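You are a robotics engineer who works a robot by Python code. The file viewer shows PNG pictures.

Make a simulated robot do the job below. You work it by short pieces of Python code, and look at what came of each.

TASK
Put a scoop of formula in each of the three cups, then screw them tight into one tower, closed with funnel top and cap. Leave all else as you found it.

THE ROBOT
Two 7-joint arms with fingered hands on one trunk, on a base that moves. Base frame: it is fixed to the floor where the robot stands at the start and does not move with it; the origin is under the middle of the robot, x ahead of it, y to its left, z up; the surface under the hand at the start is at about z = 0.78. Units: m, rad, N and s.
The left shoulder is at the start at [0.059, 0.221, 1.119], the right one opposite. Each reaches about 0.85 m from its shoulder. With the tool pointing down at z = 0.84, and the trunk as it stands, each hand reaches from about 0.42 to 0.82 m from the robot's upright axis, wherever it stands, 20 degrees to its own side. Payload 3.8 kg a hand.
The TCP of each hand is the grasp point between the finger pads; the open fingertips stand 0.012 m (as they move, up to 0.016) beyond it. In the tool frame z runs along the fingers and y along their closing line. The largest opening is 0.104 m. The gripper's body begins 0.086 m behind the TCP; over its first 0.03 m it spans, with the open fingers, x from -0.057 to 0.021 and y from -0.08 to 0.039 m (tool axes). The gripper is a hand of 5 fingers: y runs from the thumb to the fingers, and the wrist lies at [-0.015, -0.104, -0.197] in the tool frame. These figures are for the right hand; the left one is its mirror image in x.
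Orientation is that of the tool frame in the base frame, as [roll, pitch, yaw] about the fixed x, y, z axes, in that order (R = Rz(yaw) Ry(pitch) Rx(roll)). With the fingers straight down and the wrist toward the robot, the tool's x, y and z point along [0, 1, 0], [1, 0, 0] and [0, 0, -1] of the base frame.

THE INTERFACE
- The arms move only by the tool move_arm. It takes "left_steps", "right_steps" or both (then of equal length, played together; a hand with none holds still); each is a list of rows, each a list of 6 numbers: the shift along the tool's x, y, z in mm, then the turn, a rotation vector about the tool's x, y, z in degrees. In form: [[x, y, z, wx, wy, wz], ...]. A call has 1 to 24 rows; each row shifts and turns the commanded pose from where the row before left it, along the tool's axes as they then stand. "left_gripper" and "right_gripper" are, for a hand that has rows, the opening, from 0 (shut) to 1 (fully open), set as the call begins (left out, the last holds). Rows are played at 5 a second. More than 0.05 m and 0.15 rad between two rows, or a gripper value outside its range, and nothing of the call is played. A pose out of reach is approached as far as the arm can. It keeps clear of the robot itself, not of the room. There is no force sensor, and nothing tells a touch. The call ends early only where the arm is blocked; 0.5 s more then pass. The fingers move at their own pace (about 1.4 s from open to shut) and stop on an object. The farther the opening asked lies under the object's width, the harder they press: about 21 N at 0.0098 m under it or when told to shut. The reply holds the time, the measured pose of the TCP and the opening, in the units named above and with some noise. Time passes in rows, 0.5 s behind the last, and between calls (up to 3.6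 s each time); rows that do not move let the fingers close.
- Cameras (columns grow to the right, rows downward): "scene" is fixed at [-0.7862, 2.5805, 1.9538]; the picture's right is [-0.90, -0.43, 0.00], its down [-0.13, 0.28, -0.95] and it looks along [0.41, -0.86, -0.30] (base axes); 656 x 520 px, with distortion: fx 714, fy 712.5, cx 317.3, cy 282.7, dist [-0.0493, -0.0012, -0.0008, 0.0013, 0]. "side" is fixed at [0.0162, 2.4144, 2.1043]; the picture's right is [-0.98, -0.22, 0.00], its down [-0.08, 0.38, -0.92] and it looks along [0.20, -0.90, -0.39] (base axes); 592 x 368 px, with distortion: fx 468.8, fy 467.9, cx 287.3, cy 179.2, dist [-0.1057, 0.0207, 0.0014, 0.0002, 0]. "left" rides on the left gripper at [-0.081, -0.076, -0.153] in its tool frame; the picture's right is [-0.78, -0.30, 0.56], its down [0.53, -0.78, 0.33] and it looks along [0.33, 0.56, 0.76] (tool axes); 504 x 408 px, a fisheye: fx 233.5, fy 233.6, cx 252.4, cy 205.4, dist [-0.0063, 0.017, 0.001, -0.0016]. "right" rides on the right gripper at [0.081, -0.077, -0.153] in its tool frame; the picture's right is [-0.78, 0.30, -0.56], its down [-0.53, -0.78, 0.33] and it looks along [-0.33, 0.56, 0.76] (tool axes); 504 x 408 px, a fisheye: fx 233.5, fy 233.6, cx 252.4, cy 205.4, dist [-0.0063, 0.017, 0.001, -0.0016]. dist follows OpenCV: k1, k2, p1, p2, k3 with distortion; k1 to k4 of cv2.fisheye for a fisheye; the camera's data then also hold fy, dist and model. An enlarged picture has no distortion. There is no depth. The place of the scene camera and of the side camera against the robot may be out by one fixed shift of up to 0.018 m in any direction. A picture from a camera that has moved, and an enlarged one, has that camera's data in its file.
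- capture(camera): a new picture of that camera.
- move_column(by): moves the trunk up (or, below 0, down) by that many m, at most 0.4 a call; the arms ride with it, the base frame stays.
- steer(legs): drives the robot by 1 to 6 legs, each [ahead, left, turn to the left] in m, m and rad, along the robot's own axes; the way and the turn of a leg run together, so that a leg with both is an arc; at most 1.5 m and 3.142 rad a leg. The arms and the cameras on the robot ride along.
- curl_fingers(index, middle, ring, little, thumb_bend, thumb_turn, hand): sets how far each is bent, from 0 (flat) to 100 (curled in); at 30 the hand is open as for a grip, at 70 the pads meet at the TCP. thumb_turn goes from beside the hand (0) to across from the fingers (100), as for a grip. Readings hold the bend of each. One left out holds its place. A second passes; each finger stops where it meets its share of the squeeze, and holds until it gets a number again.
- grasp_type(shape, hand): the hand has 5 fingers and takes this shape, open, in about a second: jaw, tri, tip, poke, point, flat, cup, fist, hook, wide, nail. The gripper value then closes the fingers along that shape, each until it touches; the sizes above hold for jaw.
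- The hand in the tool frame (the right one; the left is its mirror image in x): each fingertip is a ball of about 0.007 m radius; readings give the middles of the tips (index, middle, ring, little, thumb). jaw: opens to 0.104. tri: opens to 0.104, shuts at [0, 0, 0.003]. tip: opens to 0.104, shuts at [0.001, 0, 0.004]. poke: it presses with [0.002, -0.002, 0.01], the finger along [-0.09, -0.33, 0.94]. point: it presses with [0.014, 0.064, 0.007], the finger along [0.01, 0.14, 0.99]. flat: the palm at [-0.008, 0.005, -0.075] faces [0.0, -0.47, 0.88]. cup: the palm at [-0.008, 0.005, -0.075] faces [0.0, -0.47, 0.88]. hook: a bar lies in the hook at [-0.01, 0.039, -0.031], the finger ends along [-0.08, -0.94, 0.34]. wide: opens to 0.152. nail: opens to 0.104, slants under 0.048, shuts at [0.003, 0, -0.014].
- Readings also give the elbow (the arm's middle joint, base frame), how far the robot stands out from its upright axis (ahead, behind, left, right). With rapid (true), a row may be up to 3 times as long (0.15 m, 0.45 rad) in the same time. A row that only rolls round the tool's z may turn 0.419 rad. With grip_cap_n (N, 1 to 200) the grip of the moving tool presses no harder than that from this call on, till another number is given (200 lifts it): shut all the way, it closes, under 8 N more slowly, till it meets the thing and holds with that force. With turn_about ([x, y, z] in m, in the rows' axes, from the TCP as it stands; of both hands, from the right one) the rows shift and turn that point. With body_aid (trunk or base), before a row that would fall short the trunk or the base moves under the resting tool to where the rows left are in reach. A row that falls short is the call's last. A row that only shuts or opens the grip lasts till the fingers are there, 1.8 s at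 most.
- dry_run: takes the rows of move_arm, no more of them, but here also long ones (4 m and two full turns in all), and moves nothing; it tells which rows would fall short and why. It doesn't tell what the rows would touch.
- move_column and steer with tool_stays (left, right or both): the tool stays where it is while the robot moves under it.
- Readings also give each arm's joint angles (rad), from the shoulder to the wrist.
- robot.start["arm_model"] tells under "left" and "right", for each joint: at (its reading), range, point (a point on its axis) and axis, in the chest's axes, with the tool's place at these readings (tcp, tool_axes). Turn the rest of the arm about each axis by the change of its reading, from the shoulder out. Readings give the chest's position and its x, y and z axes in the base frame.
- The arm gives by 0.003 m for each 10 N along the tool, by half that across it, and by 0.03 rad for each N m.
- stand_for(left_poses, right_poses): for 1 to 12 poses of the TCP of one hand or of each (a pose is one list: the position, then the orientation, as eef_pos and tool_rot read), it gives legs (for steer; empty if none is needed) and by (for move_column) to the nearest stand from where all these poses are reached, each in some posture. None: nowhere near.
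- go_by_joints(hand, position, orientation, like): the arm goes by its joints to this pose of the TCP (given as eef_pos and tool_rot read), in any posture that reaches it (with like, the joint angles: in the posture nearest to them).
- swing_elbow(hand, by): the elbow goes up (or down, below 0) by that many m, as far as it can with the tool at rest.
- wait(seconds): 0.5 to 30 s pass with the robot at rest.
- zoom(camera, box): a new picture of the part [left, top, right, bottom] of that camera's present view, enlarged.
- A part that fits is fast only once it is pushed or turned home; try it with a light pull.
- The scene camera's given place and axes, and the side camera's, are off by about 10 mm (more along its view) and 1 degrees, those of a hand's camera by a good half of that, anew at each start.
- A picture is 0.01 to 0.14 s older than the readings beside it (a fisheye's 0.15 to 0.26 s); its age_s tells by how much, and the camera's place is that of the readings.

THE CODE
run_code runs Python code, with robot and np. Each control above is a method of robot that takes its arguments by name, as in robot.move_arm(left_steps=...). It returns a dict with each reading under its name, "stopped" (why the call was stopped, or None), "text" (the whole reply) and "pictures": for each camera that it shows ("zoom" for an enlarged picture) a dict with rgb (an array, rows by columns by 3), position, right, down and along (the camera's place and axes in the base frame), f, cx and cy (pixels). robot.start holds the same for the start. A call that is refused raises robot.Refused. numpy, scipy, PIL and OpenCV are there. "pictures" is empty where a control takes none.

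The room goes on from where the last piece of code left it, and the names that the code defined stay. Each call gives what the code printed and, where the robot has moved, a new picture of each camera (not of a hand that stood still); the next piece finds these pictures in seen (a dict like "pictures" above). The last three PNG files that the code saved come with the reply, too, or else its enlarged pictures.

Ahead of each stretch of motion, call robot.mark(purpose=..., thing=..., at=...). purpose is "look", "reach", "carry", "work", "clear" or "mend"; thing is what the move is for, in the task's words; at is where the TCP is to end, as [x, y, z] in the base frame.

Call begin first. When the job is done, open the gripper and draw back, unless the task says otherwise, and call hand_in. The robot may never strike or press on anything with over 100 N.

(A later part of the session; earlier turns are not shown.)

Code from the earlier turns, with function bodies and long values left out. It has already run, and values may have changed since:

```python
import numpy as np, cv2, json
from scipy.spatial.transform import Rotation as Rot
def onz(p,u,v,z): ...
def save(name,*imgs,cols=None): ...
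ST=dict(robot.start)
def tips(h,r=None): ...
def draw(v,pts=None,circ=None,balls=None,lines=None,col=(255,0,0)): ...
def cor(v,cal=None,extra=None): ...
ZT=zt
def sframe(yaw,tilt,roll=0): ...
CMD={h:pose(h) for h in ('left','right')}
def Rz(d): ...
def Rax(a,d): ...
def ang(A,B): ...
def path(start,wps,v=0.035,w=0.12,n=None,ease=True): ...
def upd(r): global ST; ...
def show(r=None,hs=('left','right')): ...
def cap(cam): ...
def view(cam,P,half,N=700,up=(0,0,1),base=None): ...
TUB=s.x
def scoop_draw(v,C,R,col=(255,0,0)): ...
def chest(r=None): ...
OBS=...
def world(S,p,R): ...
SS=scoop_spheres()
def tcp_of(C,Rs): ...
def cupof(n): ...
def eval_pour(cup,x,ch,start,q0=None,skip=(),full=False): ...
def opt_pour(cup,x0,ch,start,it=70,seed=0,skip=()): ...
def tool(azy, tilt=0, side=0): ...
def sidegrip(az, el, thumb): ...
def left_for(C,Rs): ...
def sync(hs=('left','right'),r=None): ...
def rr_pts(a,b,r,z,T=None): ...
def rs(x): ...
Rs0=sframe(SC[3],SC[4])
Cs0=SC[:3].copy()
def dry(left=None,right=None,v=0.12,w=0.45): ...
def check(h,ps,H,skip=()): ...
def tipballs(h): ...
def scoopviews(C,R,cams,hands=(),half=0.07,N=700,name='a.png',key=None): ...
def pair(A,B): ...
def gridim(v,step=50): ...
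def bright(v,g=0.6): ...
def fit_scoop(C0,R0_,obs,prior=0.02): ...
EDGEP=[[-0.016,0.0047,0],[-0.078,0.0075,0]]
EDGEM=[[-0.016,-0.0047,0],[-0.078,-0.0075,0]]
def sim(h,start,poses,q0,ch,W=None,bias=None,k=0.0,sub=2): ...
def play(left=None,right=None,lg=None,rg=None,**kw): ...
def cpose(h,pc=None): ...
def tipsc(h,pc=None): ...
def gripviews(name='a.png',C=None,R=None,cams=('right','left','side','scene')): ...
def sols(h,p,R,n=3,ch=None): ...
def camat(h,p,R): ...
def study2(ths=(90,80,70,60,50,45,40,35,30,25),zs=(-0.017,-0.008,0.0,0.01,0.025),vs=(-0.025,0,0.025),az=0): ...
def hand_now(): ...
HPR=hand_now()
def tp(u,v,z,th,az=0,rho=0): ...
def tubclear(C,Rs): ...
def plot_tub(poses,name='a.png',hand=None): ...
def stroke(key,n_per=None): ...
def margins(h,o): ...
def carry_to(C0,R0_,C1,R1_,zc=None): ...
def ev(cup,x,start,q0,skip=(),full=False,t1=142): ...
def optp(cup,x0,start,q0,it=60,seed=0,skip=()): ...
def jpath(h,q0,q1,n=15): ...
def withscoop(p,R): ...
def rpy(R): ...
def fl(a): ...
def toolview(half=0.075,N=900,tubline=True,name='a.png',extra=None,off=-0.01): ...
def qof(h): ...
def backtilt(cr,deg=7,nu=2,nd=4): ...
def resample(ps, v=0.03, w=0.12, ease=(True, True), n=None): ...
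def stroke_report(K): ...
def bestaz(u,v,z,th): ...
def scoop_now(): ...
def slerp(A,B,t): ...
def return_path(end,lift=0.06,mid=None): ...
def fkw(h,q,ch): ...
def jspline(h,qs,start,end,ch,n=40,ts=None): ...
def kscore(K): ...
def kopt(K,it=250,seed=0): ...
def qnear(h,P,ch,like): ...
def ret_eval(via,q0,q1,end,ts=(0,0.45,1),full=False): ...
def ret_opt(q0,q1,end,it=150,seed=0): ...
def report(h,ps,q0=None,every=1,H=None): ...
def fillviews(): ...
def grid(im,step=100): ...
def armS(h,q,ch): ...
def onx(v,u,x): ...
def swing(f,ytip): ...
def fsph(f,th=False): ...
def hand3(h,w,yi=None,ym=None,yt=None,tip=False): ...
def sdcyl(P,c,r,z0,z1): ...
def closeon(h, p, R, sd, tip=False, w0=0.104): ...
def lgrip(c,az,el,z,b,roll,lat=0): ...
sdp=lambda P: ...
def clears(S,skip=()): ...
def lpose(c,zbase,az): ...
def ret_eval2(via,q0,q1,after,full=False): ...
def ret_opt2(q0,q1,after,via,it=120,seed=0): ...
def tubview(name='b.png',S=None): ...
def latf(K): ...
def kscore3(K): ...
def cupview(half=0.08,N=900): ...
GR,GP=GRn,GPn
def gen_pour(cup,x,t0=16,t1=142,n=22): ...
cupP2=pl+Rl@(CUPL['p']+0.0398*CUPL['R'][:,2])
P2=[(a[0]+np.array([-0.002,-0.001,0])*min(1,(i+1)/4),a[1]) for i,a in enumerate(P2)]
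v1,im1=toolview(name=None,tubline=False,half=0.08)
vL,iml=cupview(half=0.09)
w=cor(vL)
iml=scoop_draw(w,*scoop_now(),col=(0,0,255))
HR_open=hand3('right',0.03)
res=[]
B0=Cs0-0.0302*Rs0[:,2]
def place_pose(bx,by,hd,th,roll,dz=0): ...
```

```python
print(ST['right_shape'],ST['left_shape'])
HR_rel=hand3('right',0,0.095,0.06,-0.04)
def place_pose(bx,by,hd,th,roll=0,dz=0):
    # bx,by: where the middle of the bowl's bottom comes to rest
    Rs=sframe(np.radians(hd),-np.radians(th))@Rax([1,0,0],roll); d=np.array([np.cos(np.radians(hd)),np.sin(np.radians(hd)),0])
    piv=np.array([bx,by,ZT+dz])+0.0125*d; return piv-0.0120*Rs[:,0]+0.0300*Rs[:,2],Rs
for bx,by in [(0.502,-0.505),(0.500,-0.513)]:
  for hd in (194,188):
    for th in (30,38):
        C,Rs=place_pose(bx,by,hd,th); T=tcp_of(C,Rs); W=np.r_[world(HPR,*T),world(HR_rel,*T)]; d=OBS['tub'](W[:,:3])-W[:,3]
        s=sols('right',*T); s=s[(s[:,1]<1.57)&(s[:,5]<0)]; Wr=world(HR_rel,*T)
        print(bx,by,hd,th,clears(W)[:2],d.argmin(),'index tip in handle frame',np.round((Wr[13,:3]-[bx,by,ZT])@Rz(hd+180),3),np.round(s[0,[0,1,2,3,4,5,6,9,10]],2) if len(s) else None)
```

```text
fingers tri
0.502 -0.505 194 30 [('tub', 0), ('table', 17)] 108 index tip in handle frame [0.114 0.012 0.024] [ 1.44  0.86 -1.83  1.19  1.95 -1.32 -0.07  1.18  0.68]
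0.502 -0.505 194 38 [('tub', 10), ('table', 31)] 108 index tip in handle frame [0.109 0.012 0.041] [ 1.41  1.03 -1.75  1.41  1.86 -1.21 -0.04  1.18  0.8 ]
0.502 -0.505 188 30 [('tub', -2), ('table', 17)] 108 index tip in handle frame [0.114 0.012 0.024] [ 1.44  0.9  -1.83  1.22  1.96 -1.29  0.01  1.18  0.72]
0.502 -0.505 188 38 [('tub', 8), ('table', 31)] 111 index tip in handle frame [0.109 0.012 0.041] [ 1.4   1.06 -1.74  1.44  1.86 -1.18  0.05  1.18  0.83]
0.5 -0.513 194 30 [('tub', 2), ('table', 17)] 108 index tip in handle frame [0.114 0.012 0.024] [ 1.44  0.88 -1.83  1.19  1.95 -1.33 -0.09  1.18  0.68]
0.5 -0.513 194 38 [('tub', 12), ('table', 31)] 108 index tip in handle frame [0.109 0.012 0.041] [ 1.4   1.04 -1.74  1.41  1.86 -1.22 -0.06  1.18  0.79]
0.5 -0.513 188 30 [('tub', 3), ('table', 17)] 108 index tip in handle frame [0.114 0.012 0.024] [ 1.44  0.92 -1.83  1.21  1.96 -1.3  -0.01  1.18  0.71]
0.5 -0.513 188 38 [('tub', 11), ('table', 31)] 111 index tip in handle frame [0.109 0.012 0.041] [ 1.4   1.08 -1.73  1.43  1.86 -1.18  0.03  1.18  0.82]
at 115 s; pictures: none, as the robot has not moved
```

```python
OBS['pink']=lambda P,c=cupP2.copy():sdcyl(P,c,0.041,c[2]-0.04,c[2])
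HR_rel=hand3('right',0,0.088,0.09,-0.04)
PL=place_pose(0.500,-0.511,192,40); TP=tcp_of(*PL); print(clears(np.r_[world(HPR,*TP),world(HR_rel,*TP)]),clears(world(SS,*PL)))
Tpre=(TP[0]+[-0.003,0,0.022],TP[1]); Tabove=(TP[0]+[-0.012,0.005,0.075],TP[1])
ch=chest(); q0=qof('right'); q1=qnear('right',Tabove,ch,[1.4,1.1,-1.74,1.5,1.86,-1.2,0]); print(np.round(q0,2),np.round(q1,2))
aft=[Tabove,Tpre,TP,TP]
via,e=ret_opt2(q0,q1,aft,np.array([1.6,0.9,-1.85,2.05,0.6,-0.9,1.2]),it=200); print(np.round(via,2),e[:-1])
RP=resample(e[-1]+[Tpre],v=0.036,w=0.14); print(len(RP))
o=report('right',RP,every=1)
```

```text
[('tub', 7), ('table', 30), ('lid', 111)] [('table', 0), ('tub', 87), ('teat2', 124)]
[ 1.5   0.35 -2.08  1.8  -0.68 -1.29  2.07] [ 1.55  1.19 -1.72  1.63  1.86 -1.3   0.08]
[ 1.56  0.74 -1.43  2.17  0.66 -1.23  1.24] (np.float64(0.48089411788216485), 0.0252, np.float64(0.5067497866015751), np.float64(1.9578536517208671), np.float64(0.3389205447990915), array([ 1.7657,  1.1345, -1.9415,  1.6937,  1.8612, -1.2113,  0.1501,  0.2747, -0.6876,  1.2369,  0.    ]))
19
[ 0.652 -0.137  1.025] ((0.039, 'lh'), (0.0122, 'pink')) [ 1.52  0.37 -2.05  1.83 -0.6  -1.28  2.05] 0.51 1.18
[ 0.657 -0.148  1.04 ] ((0.0478, 'lh'), (0.0223, 'pink')) [ 1.55  0.4  -1.99  1.89 -0.44 -1.28  1.98] 0.57 1.19
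[ 0.656 -0.161  1.061] ((0.0646, 'lh'), (0.0357, 'pink')) [ 1.61  0.45 -1.91  1.96 -0.22 -1.27  1.9 ] 0.55 1.21
[ 0.647 -0.175  1.081] ((0.0735, 'lh'), (0.0505, 'pink')) [ 1.68  0.51 -1.84  2.05  0.03 -1.25  1.81] 0.47 1.23
[ 0.63  -0.19   1.098] ((0.088, 'lh'), (0.0673, 'pink')) [ 1.77  0.59 -1.79  2.12  0.29 -1.2   1.7 ] 0.4 1.26
[ 0.612 -0.208  1.105] ((0.1001, 'lh'), (0.0865, 'pink')) [ 1.84  0.67 -1.76  2.16  0.53 -1.14  1.57] 0.35 1.27
[ 0.598 -0.231  1.1  ] ((0.1177, 'lh'), (0.0999, 'pink')) [ 1.9   0.74 -1.76  2.17  0.75 -1.08  1.41] 0.34 1.28
[ 0.588 -0.258  1.087] ((0.1404, 'lh'), (0.1118, 'tub')) [ 1.93  0.8  -1.78  2.16  0.95 -1.05  1.24] 0.35 1.29
[ 0.581 -0.287  1.068] ((0.1363, 'tub'), (0.0841, 'tub')) [ 1.95  0.86 -1.81  2.12  1.12 -1.04  1.06] 0.39 1.29
[ 0.575 -0.317  1.049] ((0.1102, 'tub'), (0.0675, 'tub')) [ 1.94  0.9  -1.84  2.08  1.27 -1.05  0.9 ] 0.44 1.28
[ 0.569 -0.346  1.029] ((0.0891, 'tub'), (0.0665, 'tub')) [ 1.92  0.94 -1.86  2.02  1.4  -1.06  0.75] 0.49 1.28
[ 0.561 -0.376  1.01 ] ((0.0736, 'tub'), (0.0747, 'tub')) [ 1.9   0.98 -1.88  1.96  1.51 -1.09  0.61] 0.55 1.27
[ 0.553 -0.405  0.991] ((0.0573, 'tub'), (0.0804, 'tub')) [ 1.87  1.02 -1.89  1.9   1.61 -1.12  0.49] 0.62 1.26
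[ 0.543 -0.435  0.974] ((0.0471, 'tub'), (0.0778, 'tub')) [ 1.83  1.06 -1.91  1.83  1.7  -1.15  0.37] 0.66 1.25
[ 0.532 -0.465  0.957] ((0.0359, 'tub'), (0.0809, 'tub')) [ 1.79  1.1  -1.92  1.76  1.78 -1.19  0.25] 0.64 1.24
[ 0.519 -0.496  0.943] ((0.0319, 'tub'), (0.0828, 'table')) [ 1.75  1.14 -1.93  1.69  1.87 -1.22  0.14] 0.63 1.23
[ 0.509 -0.518  0.926] ((0.0413, 'tub'), (0.068, 'table')) [ 1.71  1.17 -1.94  1.62  1.92 -1.23  0.05] 0.62 1.23
[ 0.513 -0.521  0.898] ((0.0367, 'tub'), (0.0403, 'table')) [ 1.66  1.13 -1.96  1.57  1.93 -1.17  0.01] 0.61 1.22
[ 0.518 -0.521  0.88 ] ((0.0318, 'tub'), (0.0219, 'table')) [ 1.62  1.1  -1.96  1.52  1.94 -1.14 -0.02] 0.6 1.21
at 115 s; pictures: none, as the robot has not moved
```

```python
_=dry(right=RP)
robot.mark(purpose='carry',thing='scoop back to its place on the table',at=[float(t) for t in TP[0]])
r=play(right=RP); show()
v1,im1=toolview(name=None,tubline=False,half=0.10); w=cor(v1); w['im']=im1; im1=scoop_draw(w,Cs0,Rs0,col=(0,0,255))
C,Rs=scoop_now()
vS=view('scene',C,0.09,N=900); save('a.png',im1,scoop_draw(cor(vS),C,Rs))
vL,iml=cupview(half=0.09); vD=view('side',C,0.1,N=900); save('b.png',iml,scoop_draw(cor(vD),C,Rs))
```

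```text
every row is in reach
right fingertips at the last pose, as now bent (base frame): [[0.524, -0.509, 0.869], [0.521, -0.532, 0.876], [0.552, -0.554, 0.924], [0.558, -0.564, 0.923], [0.522, -0.51, 0.881]]
t 119.1 stopped None chest [0.0983, -0.2101, 1.227]
left [ 0.6997 -0.1028  0.9524] err mm [ 0.1 -1.2 -2.1] deg [ 0.1  0.2 -0.1] w 0.0747 bend [42.0, 43.0, 100.0, 100.0, 40.0, 99.0] q [0.62, 0.862, -0.894, 1.871, 0.065, -0.632, 2.101] elbow [0.2702, 0.2115, 1.0564]
right [ 0.5177 -0.522   0.8792] err mm [-0.3 -0.9 -0.6] deg [-0.   0.2 -0. ] w 0.0 bend [60.0, 73.0, 97.0, 97.0, 74.0, 98.0] q [1.62, 1.108, -1.951, 1.529, 1.93, -1.148, -0.01] elbow [0.2809, -0.6823, 1.2082]
at 119 s; pictures: scene, right, side, a.png, b.png
```

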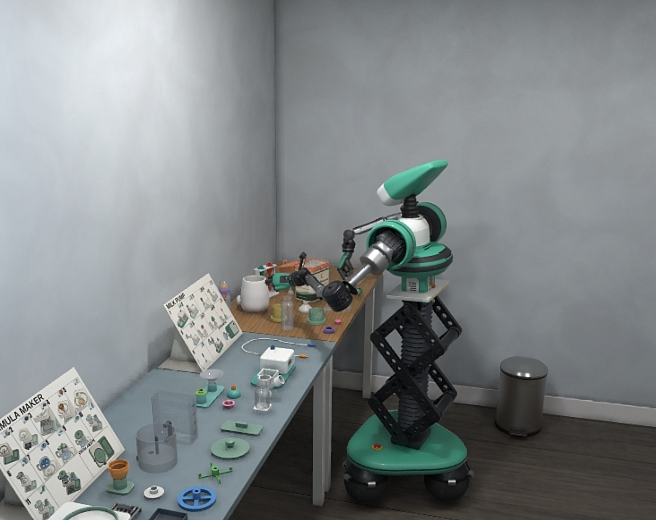

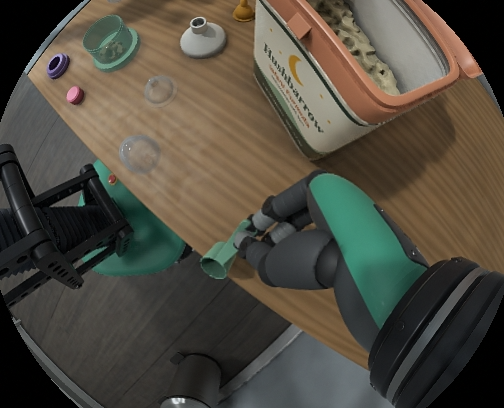

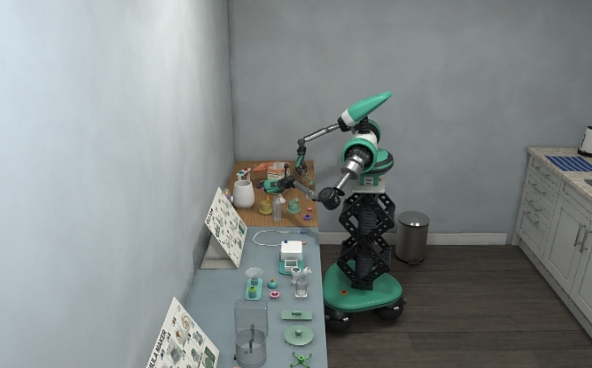

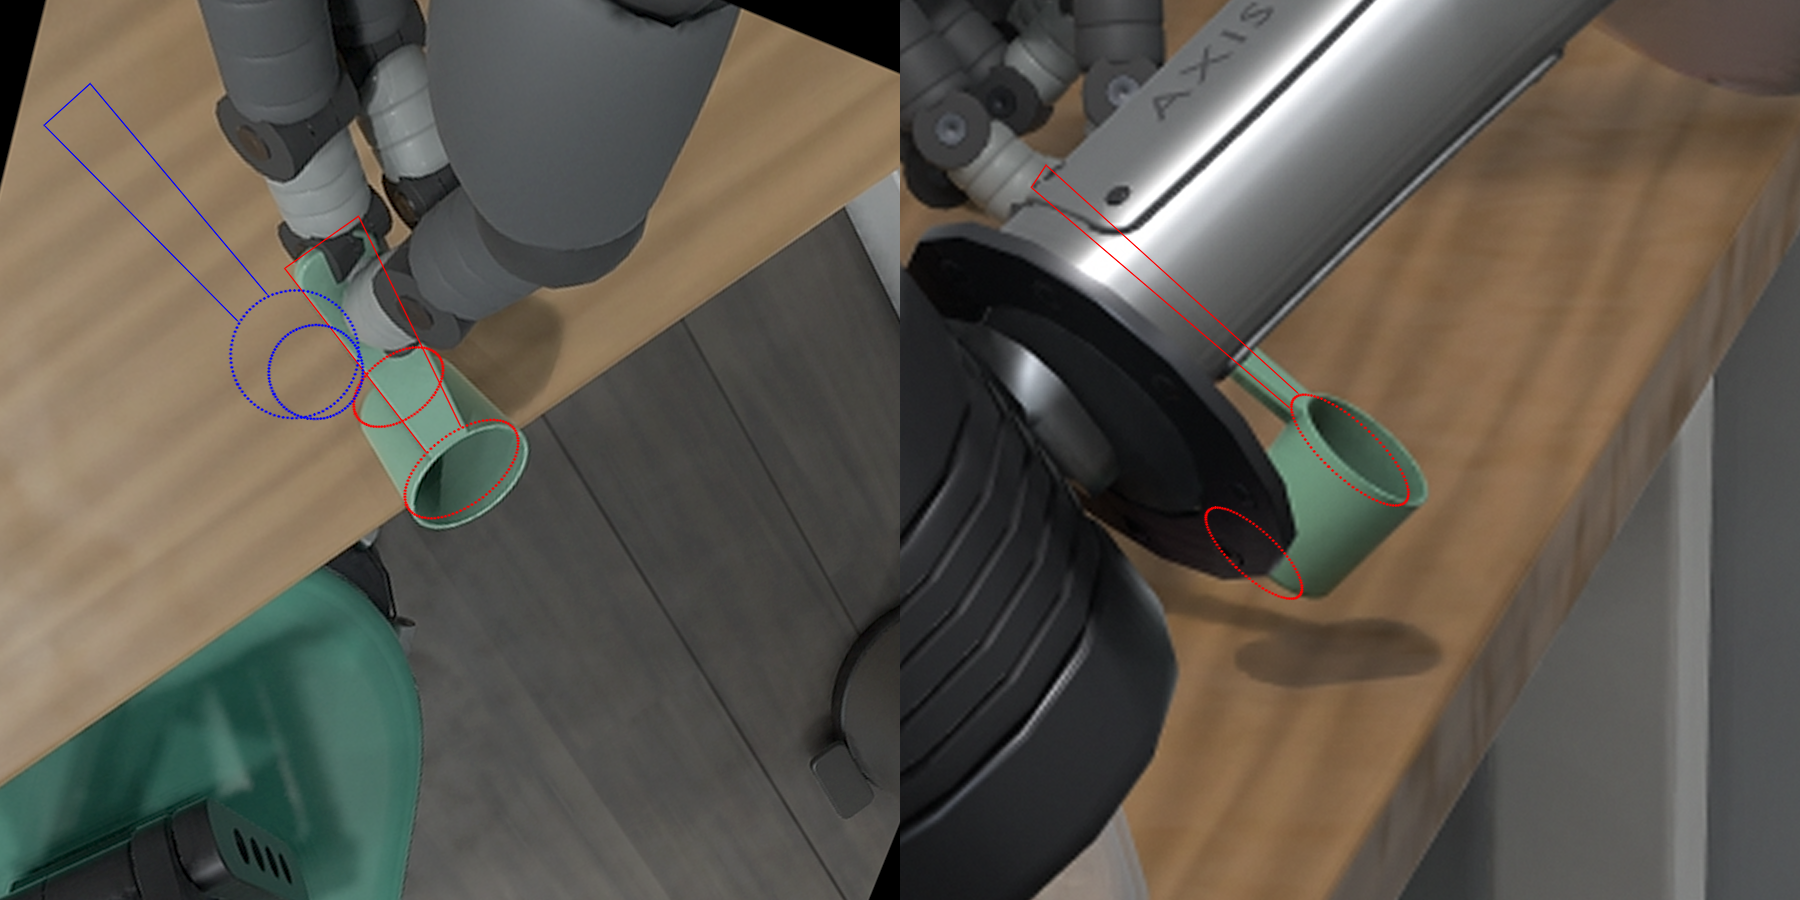

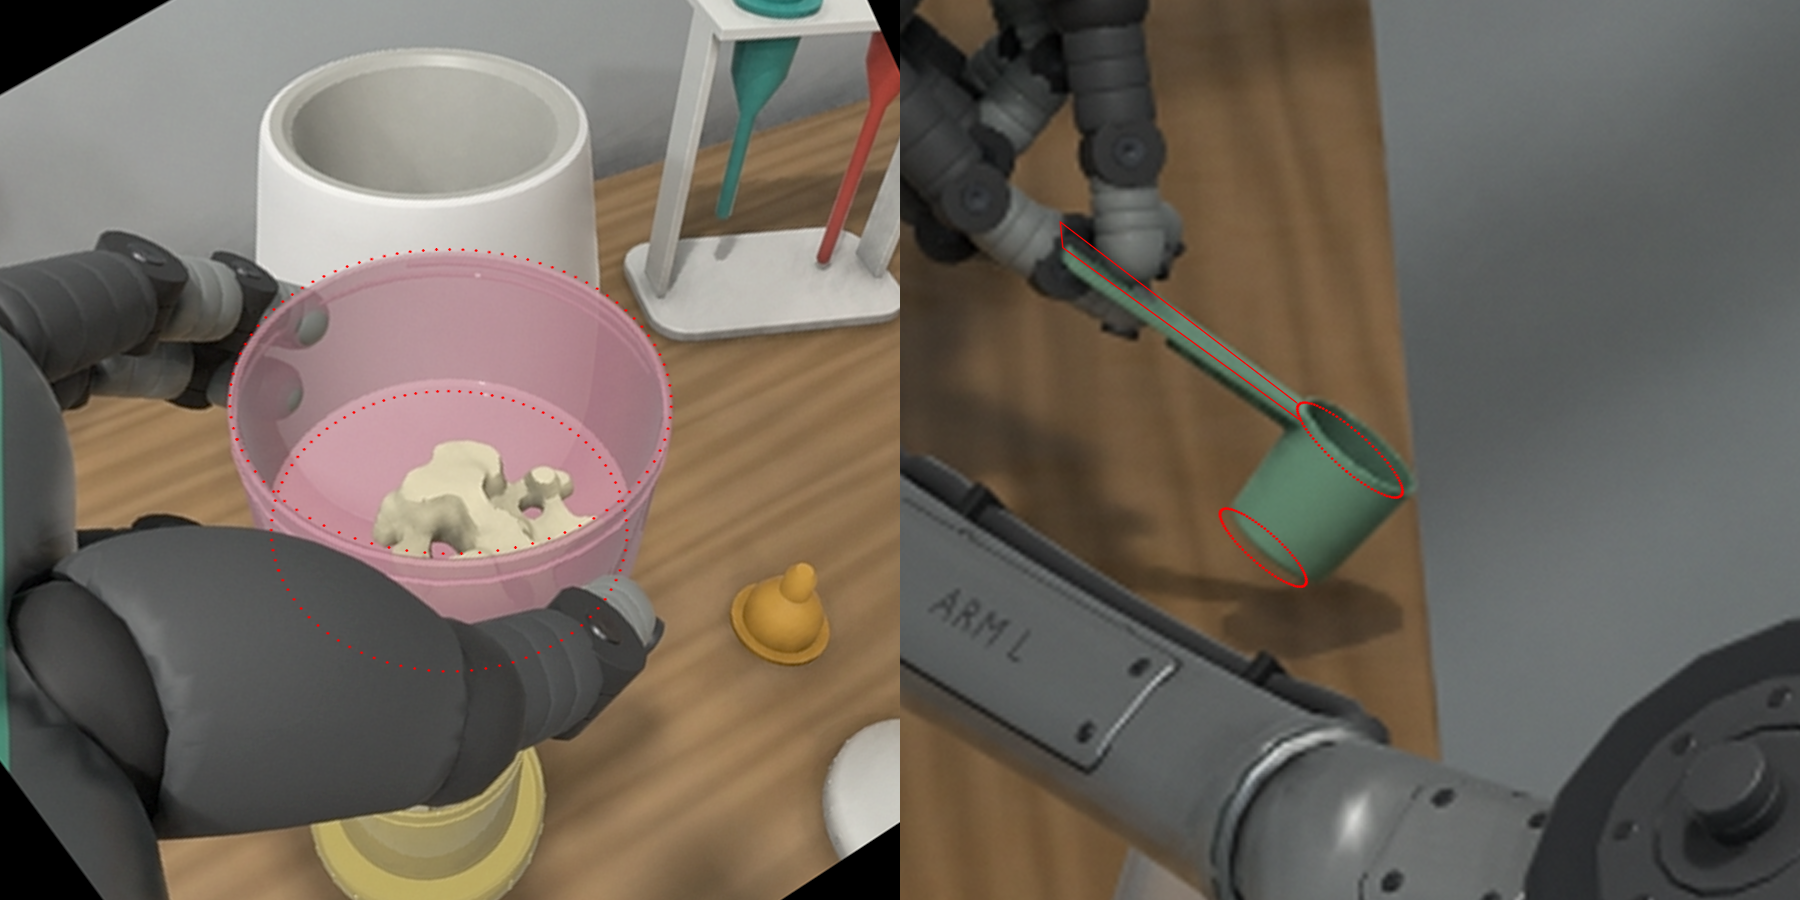

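```python
w=cor(v1); print([np.round(onz(w,*u,ZT),4) for u in [(0,786),(330,555),(560,403),(895,172)]])
Rc=cap('right'); p,R=cpose('right',Rc); C,Rs=p+R@GP,R@GR
vT=view('right',[0.635,-0.49,0.85],0.12,N=900,base=Rc); w=cor(bright(vT,0.8)); 
im=draw(w,lines=[rr_pts(TUB[4]+0.011,TUB[5]+0.011,TUB[6]+0.011,z) for z in (ZT,0.85,TUB[2])],col=(0,0,255))
vA=view('right',C-0.025*Rs[:,0],0.055,N=1000,base=Rc,up=-R[:,2])
save('a.png',im,grid(bright(vA,0.8)['rgb']))
```

```text
[array([ 0.4312, -0.3734,  0.78  ]), array([ 0.4526, -0.4804,  0.78  ]), array([ 0.4656, -0.5567,  0.78  ]), array([ 0.4878, -0.6729,  0.78  ])]
at 119 s; pictures: a.png
```

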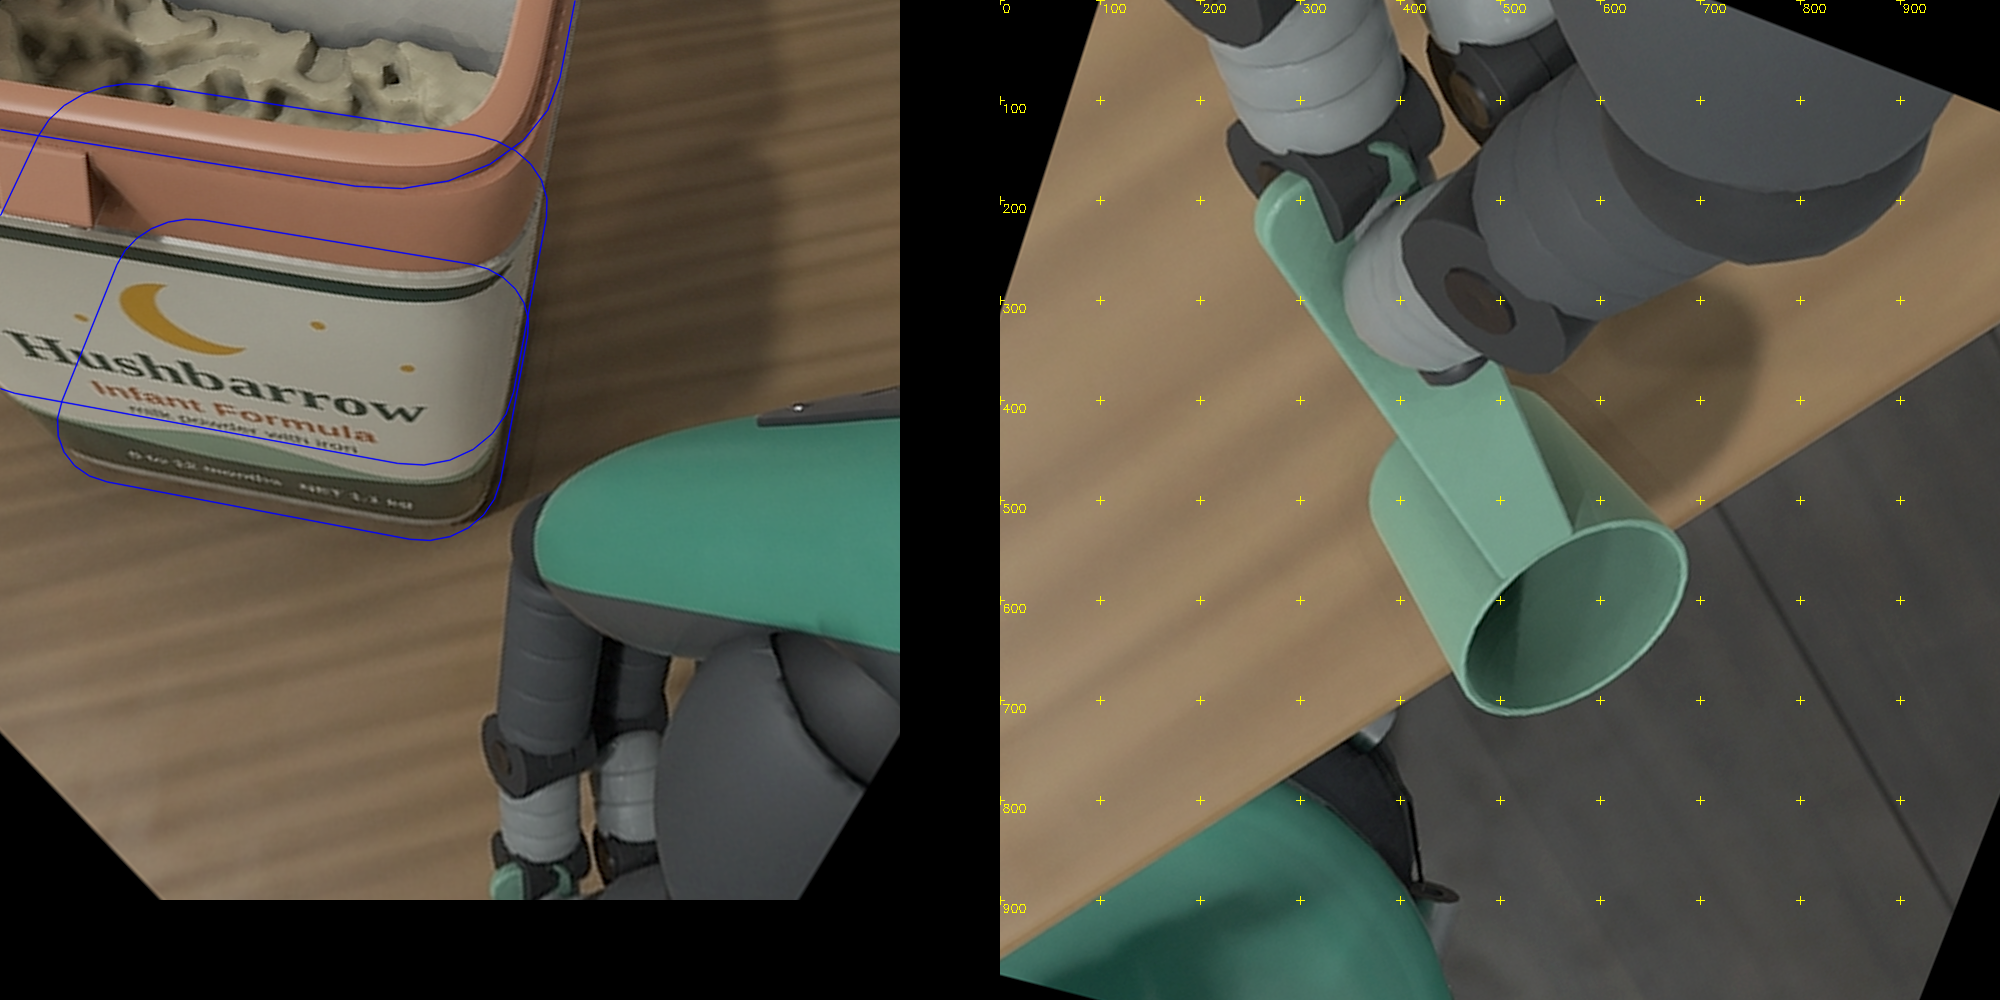

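```python
obs=[(vA,'rim',[461,689,519,716],0.0003),(vA,'bot',[370,None,None,None],0.0005),
     (vA,'line',(EDGEM,[(503,577),(400,436),(265,250)]),0.0003),(vA,'line',(EDGEP,[(572,531),(505,375)]),0.0003),
     (vA,'end',np.array([330,155]),0.001)]
C1,R1=fit_scoop(C,Rs,obs,prior=0.003)
GPn=R.T@(C1-p); GRn=R.T@R1; print(GPn-GP,np.degrees(Rot.from_matrix(GR.T@GRn).as_rotvec())); GR,GP=GRn,GPn
Rn=CMD['right'][1]@GR; hd=np.degrees(np.arctan2(Rn[1,0],Rn[0,0]))%360; print(hd,np.degrees(np.arcsin(-Rn[2,0])),np.degrees(np.arcsin(Rn[2,1])))
PL=place_pose(0.504,-0.512,193,38,dz=0.0); TP=tcp_of(*PL); print(TP[0],clears(np.r_[world(HPR,*TP),world(HR_rel,*TP)]),np.degrees(ang(TP[1],CMD['right'][1])))
P=path(CMD['right'],[TP],v=0.008)
robot.mark(purpose='carry',thing='scoop down onto the table',at=[float(t) for t in TP[0]])
r=play(right=P); show()
v1,im1=toolview(name=None,tubline=False,half=0.08); C,Rs=scoop_now()
vD=view('side',C,0.07,N=900); save('a.png',im1,scoop_draw(cor(vD),C,Rs))
```

```text
res [-0.1 -0.1  0.6 -0.3 -0.5  0.3  0.6  0.7  0.3 -0.7 -1.8  1.4]
[ 0.0007 -0.0034 -0.0017] [-0.4302 -2.1657  0.1422]
192.1903096931514 37.83465773051267 -0.245344051553586
[ 0.5276 -0.5208  0.8549] [('tub', 1), ('table', 27), ('lid', 105)] 0.6857816351578097
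t 120.6 stopped None chest [0.0981, -0.2099, 1.227]
left [ 0.6995 -0.1026  0.9525] err mm [-0.1 -1.  -2. ] deg [ 0.1  0.2 -0.1] w 0.0747 bend [42.0, 43.0, 100.0, 100.0, 40.0, 99.0] q [0.62, 0.862, -0.894, 1.871, 0.065, -0.632, 2.101] elbow [0.2702, 0.2115, 1.0564]
right [ 0.529  -0.5221  0.8553] err mm [ 1.4 -1.3  0.4] deg [-0.3  0.1 -0.1] w 0.0 bend [60.0, 73.0, 97.0, 97.0, 74.0, 98.0] q [1.564, 1.049, -1.946, 1.449, 1.936, -1.114, -0.047] elbow [0.2976, -0.6744, 1.2026]
at 121 s; pictures: scene, right, side, a.png
```

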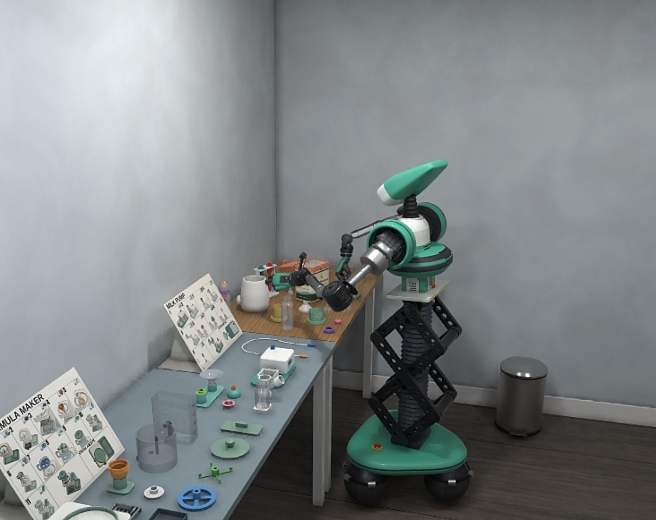

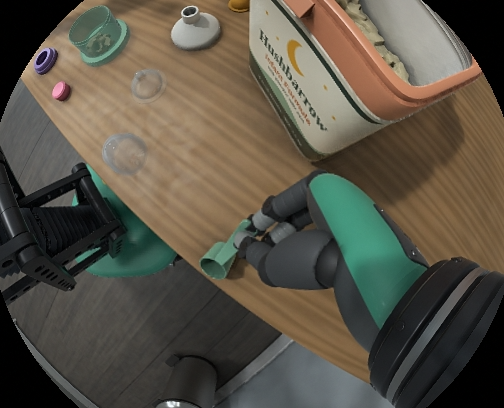

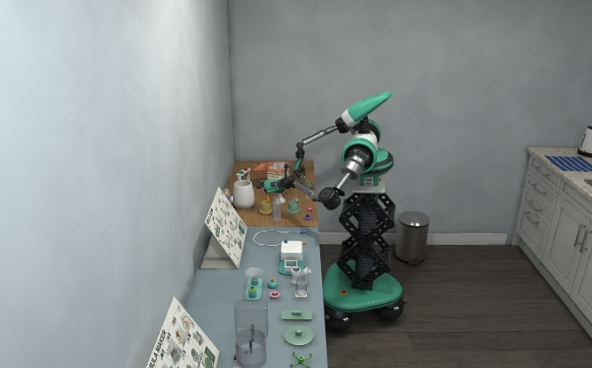

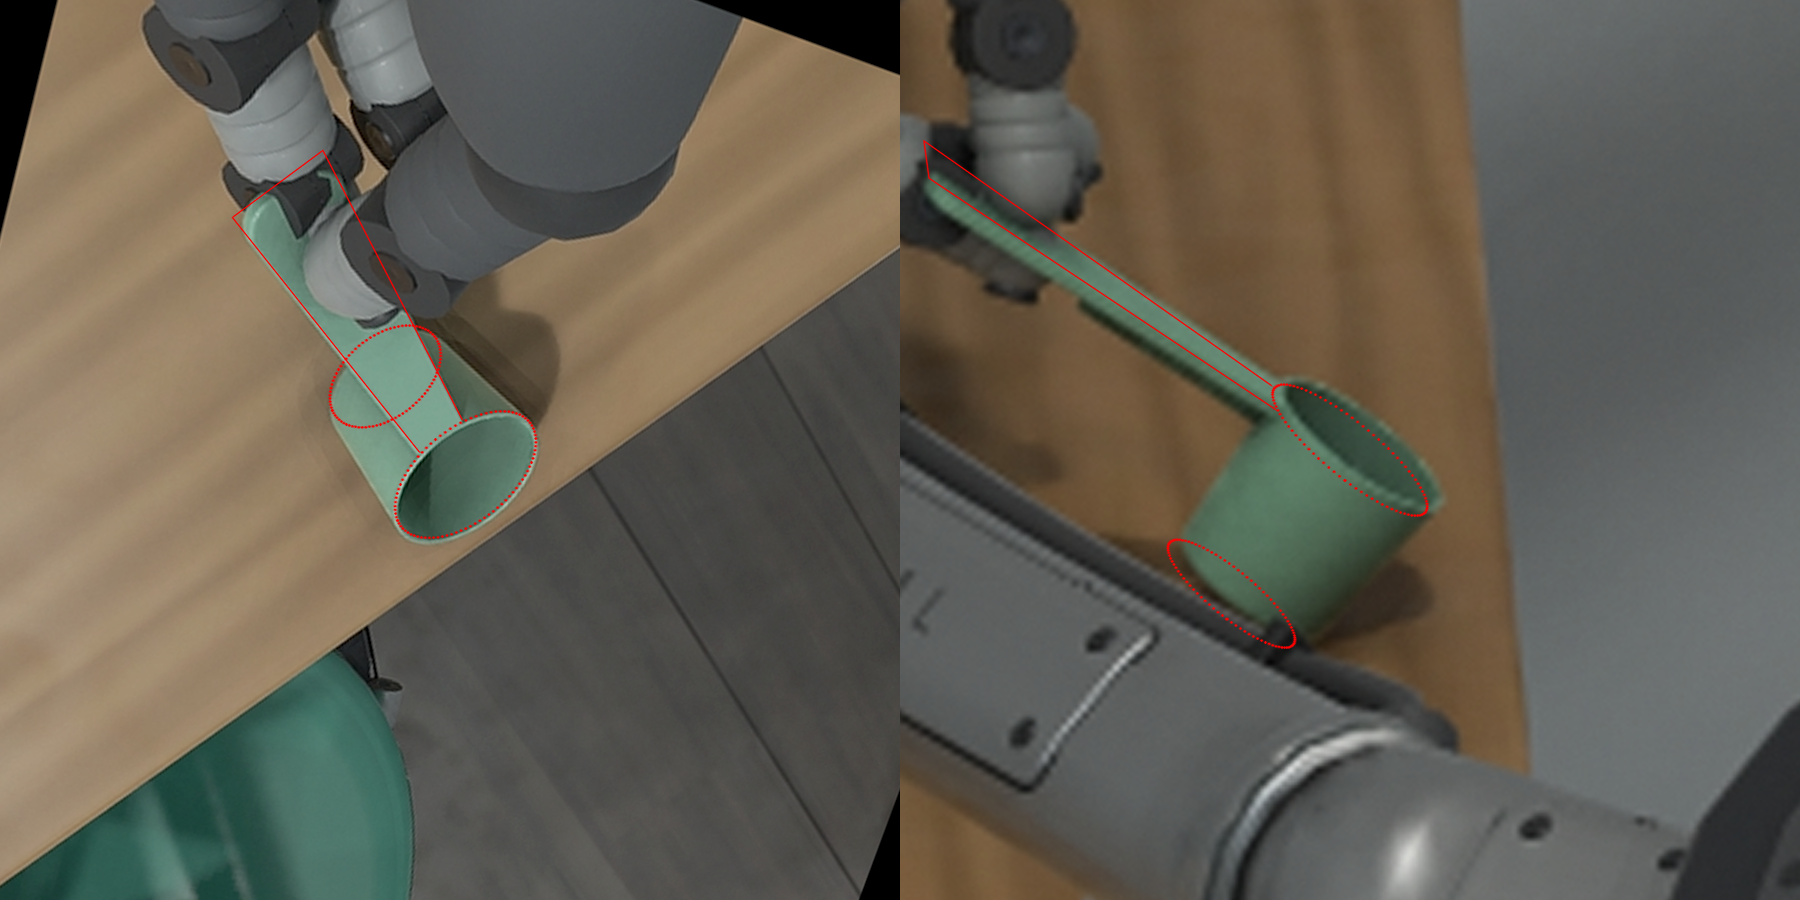

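```python
robot.mark(purpose='clear',thing='let go of the scoop',at=[float(t) for t in CMD['right'][0]])
r=robot.curl_fingers(index=21,middle=23,thumb_bend=45,hand='right'); upd(r); show(); print(ST['right_fingertips'],np.round(tips('right'),3))
Rc=cap('right'); v=view('right',[0.54,-0.505,0.80],0.10,N=900,base=Rc); w=cor(bright(v,0.8)); im=scoop_draw(w,Cs0,Rs0,col=(0,0,255))
vD=view('side',[0.54,-0.505,0.82],0.1,N=900); save('a.png',im,vD['rgb'])
```

```text
t 121.9 stopped None chest [0.0981, -0.21, 1.227]
left [ 0.6995 -0.1027  0.9525] err mm [-0.1 -1.1 -2. ] deg [ 0.1  0.2 -0.1] w 0.0747 bend [42.0, 43.0, 100.0, 100.0, 40.0, 99.0] q [0.62, 0.862, -0.894, 1.871, 0.065, -0.632, 2.101] elbow [0.2702, 0.2115, 1.0564]
right [ 0.5286 -0.5223  0.855 ] err mm [ 1.  -1.5  0.1] deg [-0.3  0.1 -0.1] w 0.0784 bend [33.0, 44.0, 97.0, 97.0, 46.0, 98.0] q [1.564, 1.051, -1.946, 1.45, 1.934, -1.112, -0.047] elbow [0.2976, -0.6744, 1.2026]
[[0.0071, 0.0528, 0.0047], [-0.011, 0.0384, 0.0089], [-0.0241, -0.0132, -0.0579], [-0.0354, -0.0122, -0.0622], [0.0025, -0.0394, 0.0035]] [[ 0.562 -0.495  0.824]
 [ 0.553 -0.516  0.823]
 [ 0.562 -0.554  0.899]
 [ 0.569 -0.564  0.898]
 [ 0.497 -0.535  0.875]]
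at 122 s; pictures: scene, right, side, a.png
```

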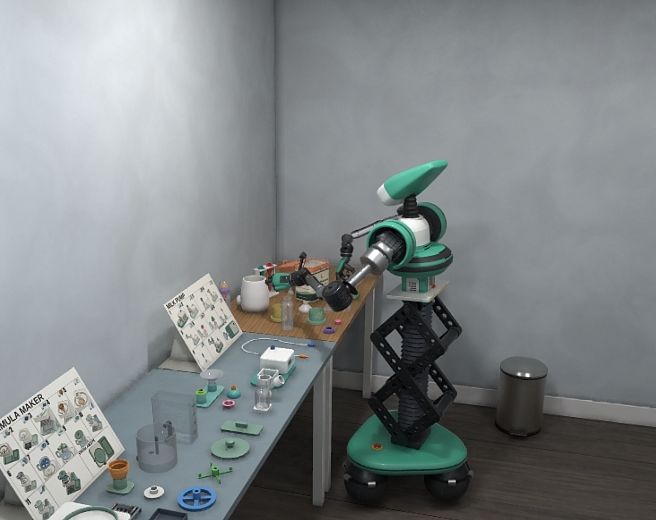

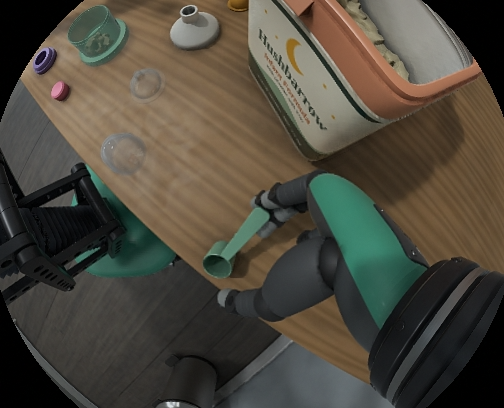

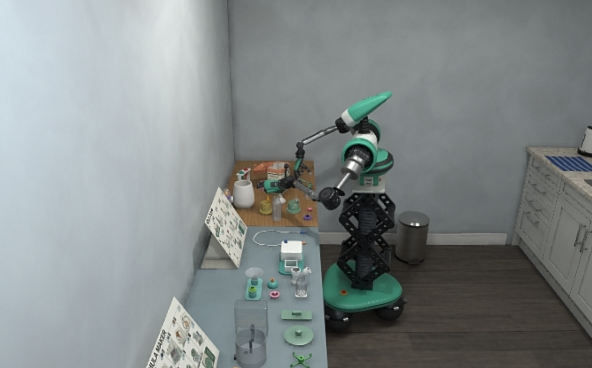

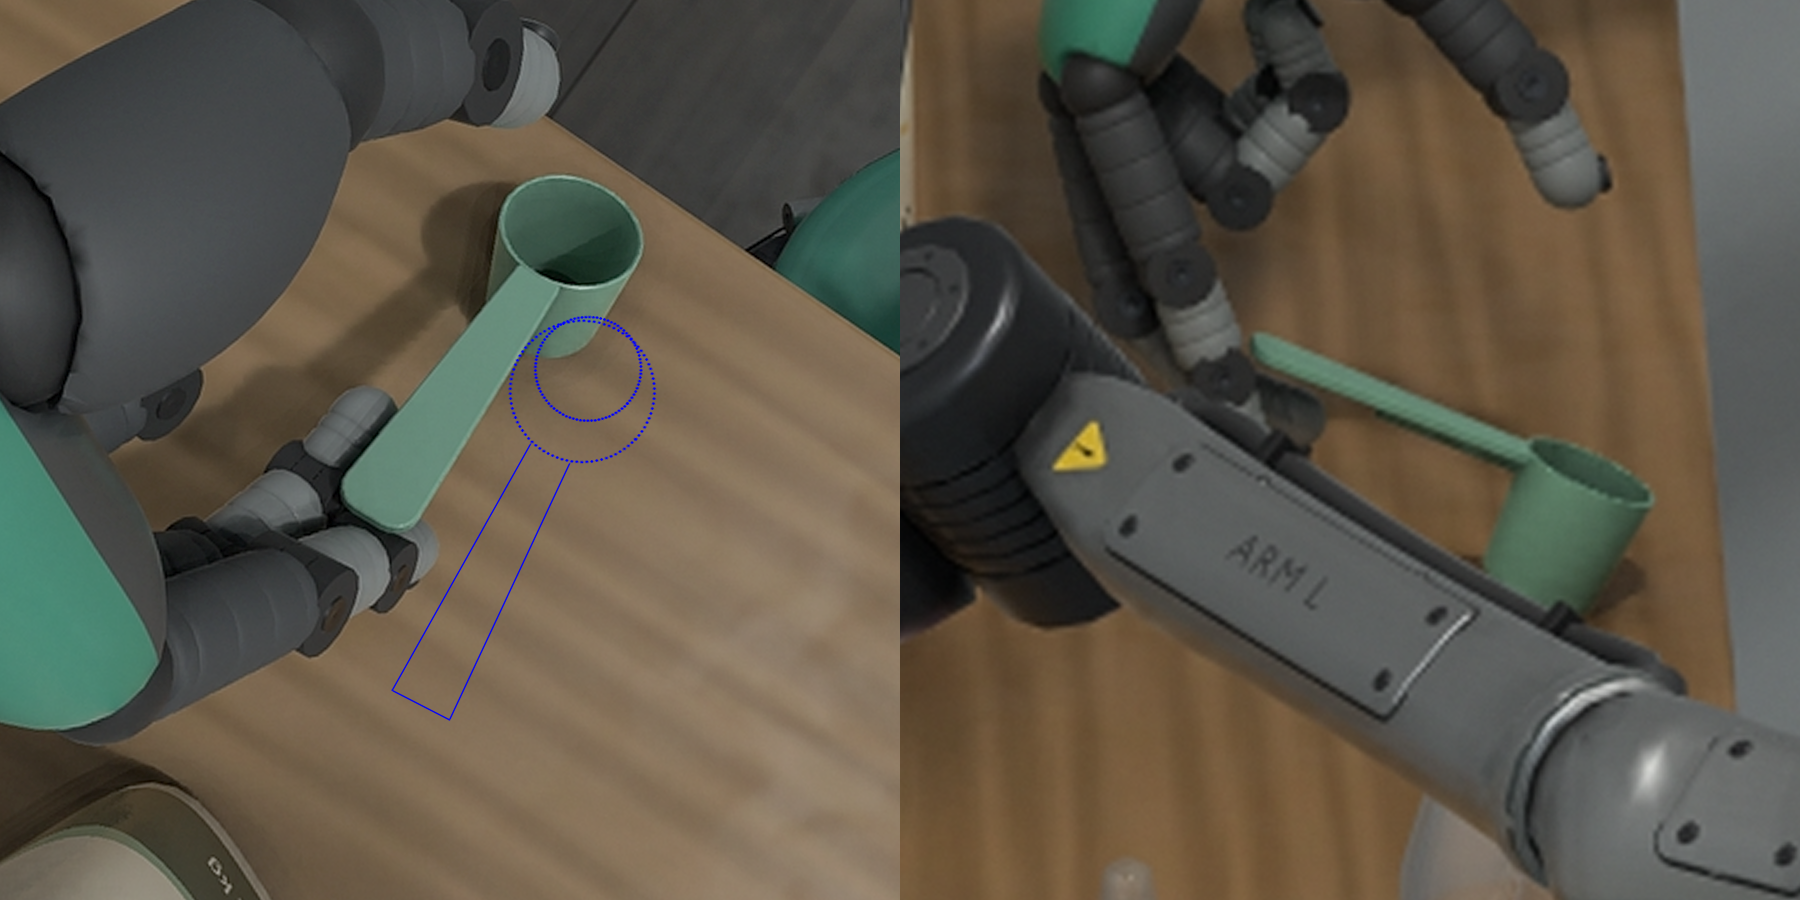

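```python
r=robot.wait(seconds=0.5); upd(r); show(); print(ST['right_fingertips'],np.round(tips('right'),3))
Rc=cap('right'); v=view('right',[0.54,-0.505,0.80],0.10,N=900,base=Rc); w=cor(bright(v,0.8)); im=scoop_draw(w,Cs0,Rs0,col=(0,0,255))
vD=view('side',[0.54,-0.505,0.82],0.1,N=900); save('a.png',im,vD['rgb'])
```

```text
t 122.5 stopped None chest [0.0981, -0.21, 1.227]
left [ 0.6995 -0.1027  0.9525] err mm [-0.1 -1.1 -2. ] deg [ 0.1  0.2 -0.1] w 0.0747 bend [42.0, 43.0, 100.0, 100.0, 40.0, 99.0] q [0.62, 0.862, -0.894, 1.871, 0.065, -0.632, 2.101] elbow [0.2702, 0.2115, 1.0564]
right [ 0.5287 -0.5223  0.855 ] err mm [ 1.1 -1.5  0.1] deg [-0.3  0.1 -0.1] w 0.0875 bend [28.0, 29.0, 97.0, 97.0, 44.0, 97.0] q [1.564, 1.051, -1.946, 1.45, 1.934, -1.112, -0.047] elbow [0.2976, -0.6744, 1.2026]
[[0.0075, 0.0621, 0.0018], [-0.0107, 0.0602, 0.0071], [-0.0241, -0.0132, -0.0579], [-0.0354, -0.0122, -0.0622], [0.0025, -0.0394, 0.0035]] [[ 0.57  -0.491  0.821]
 [ 0.57  -0.508  0.812]
 [ 0.563 -0.554  0.899]
 [ 0.569 -0.564  0.898]
 [ 0.497 -0.535  0.875]]
at 122 s; pictures: scene, right, side, a.png
```

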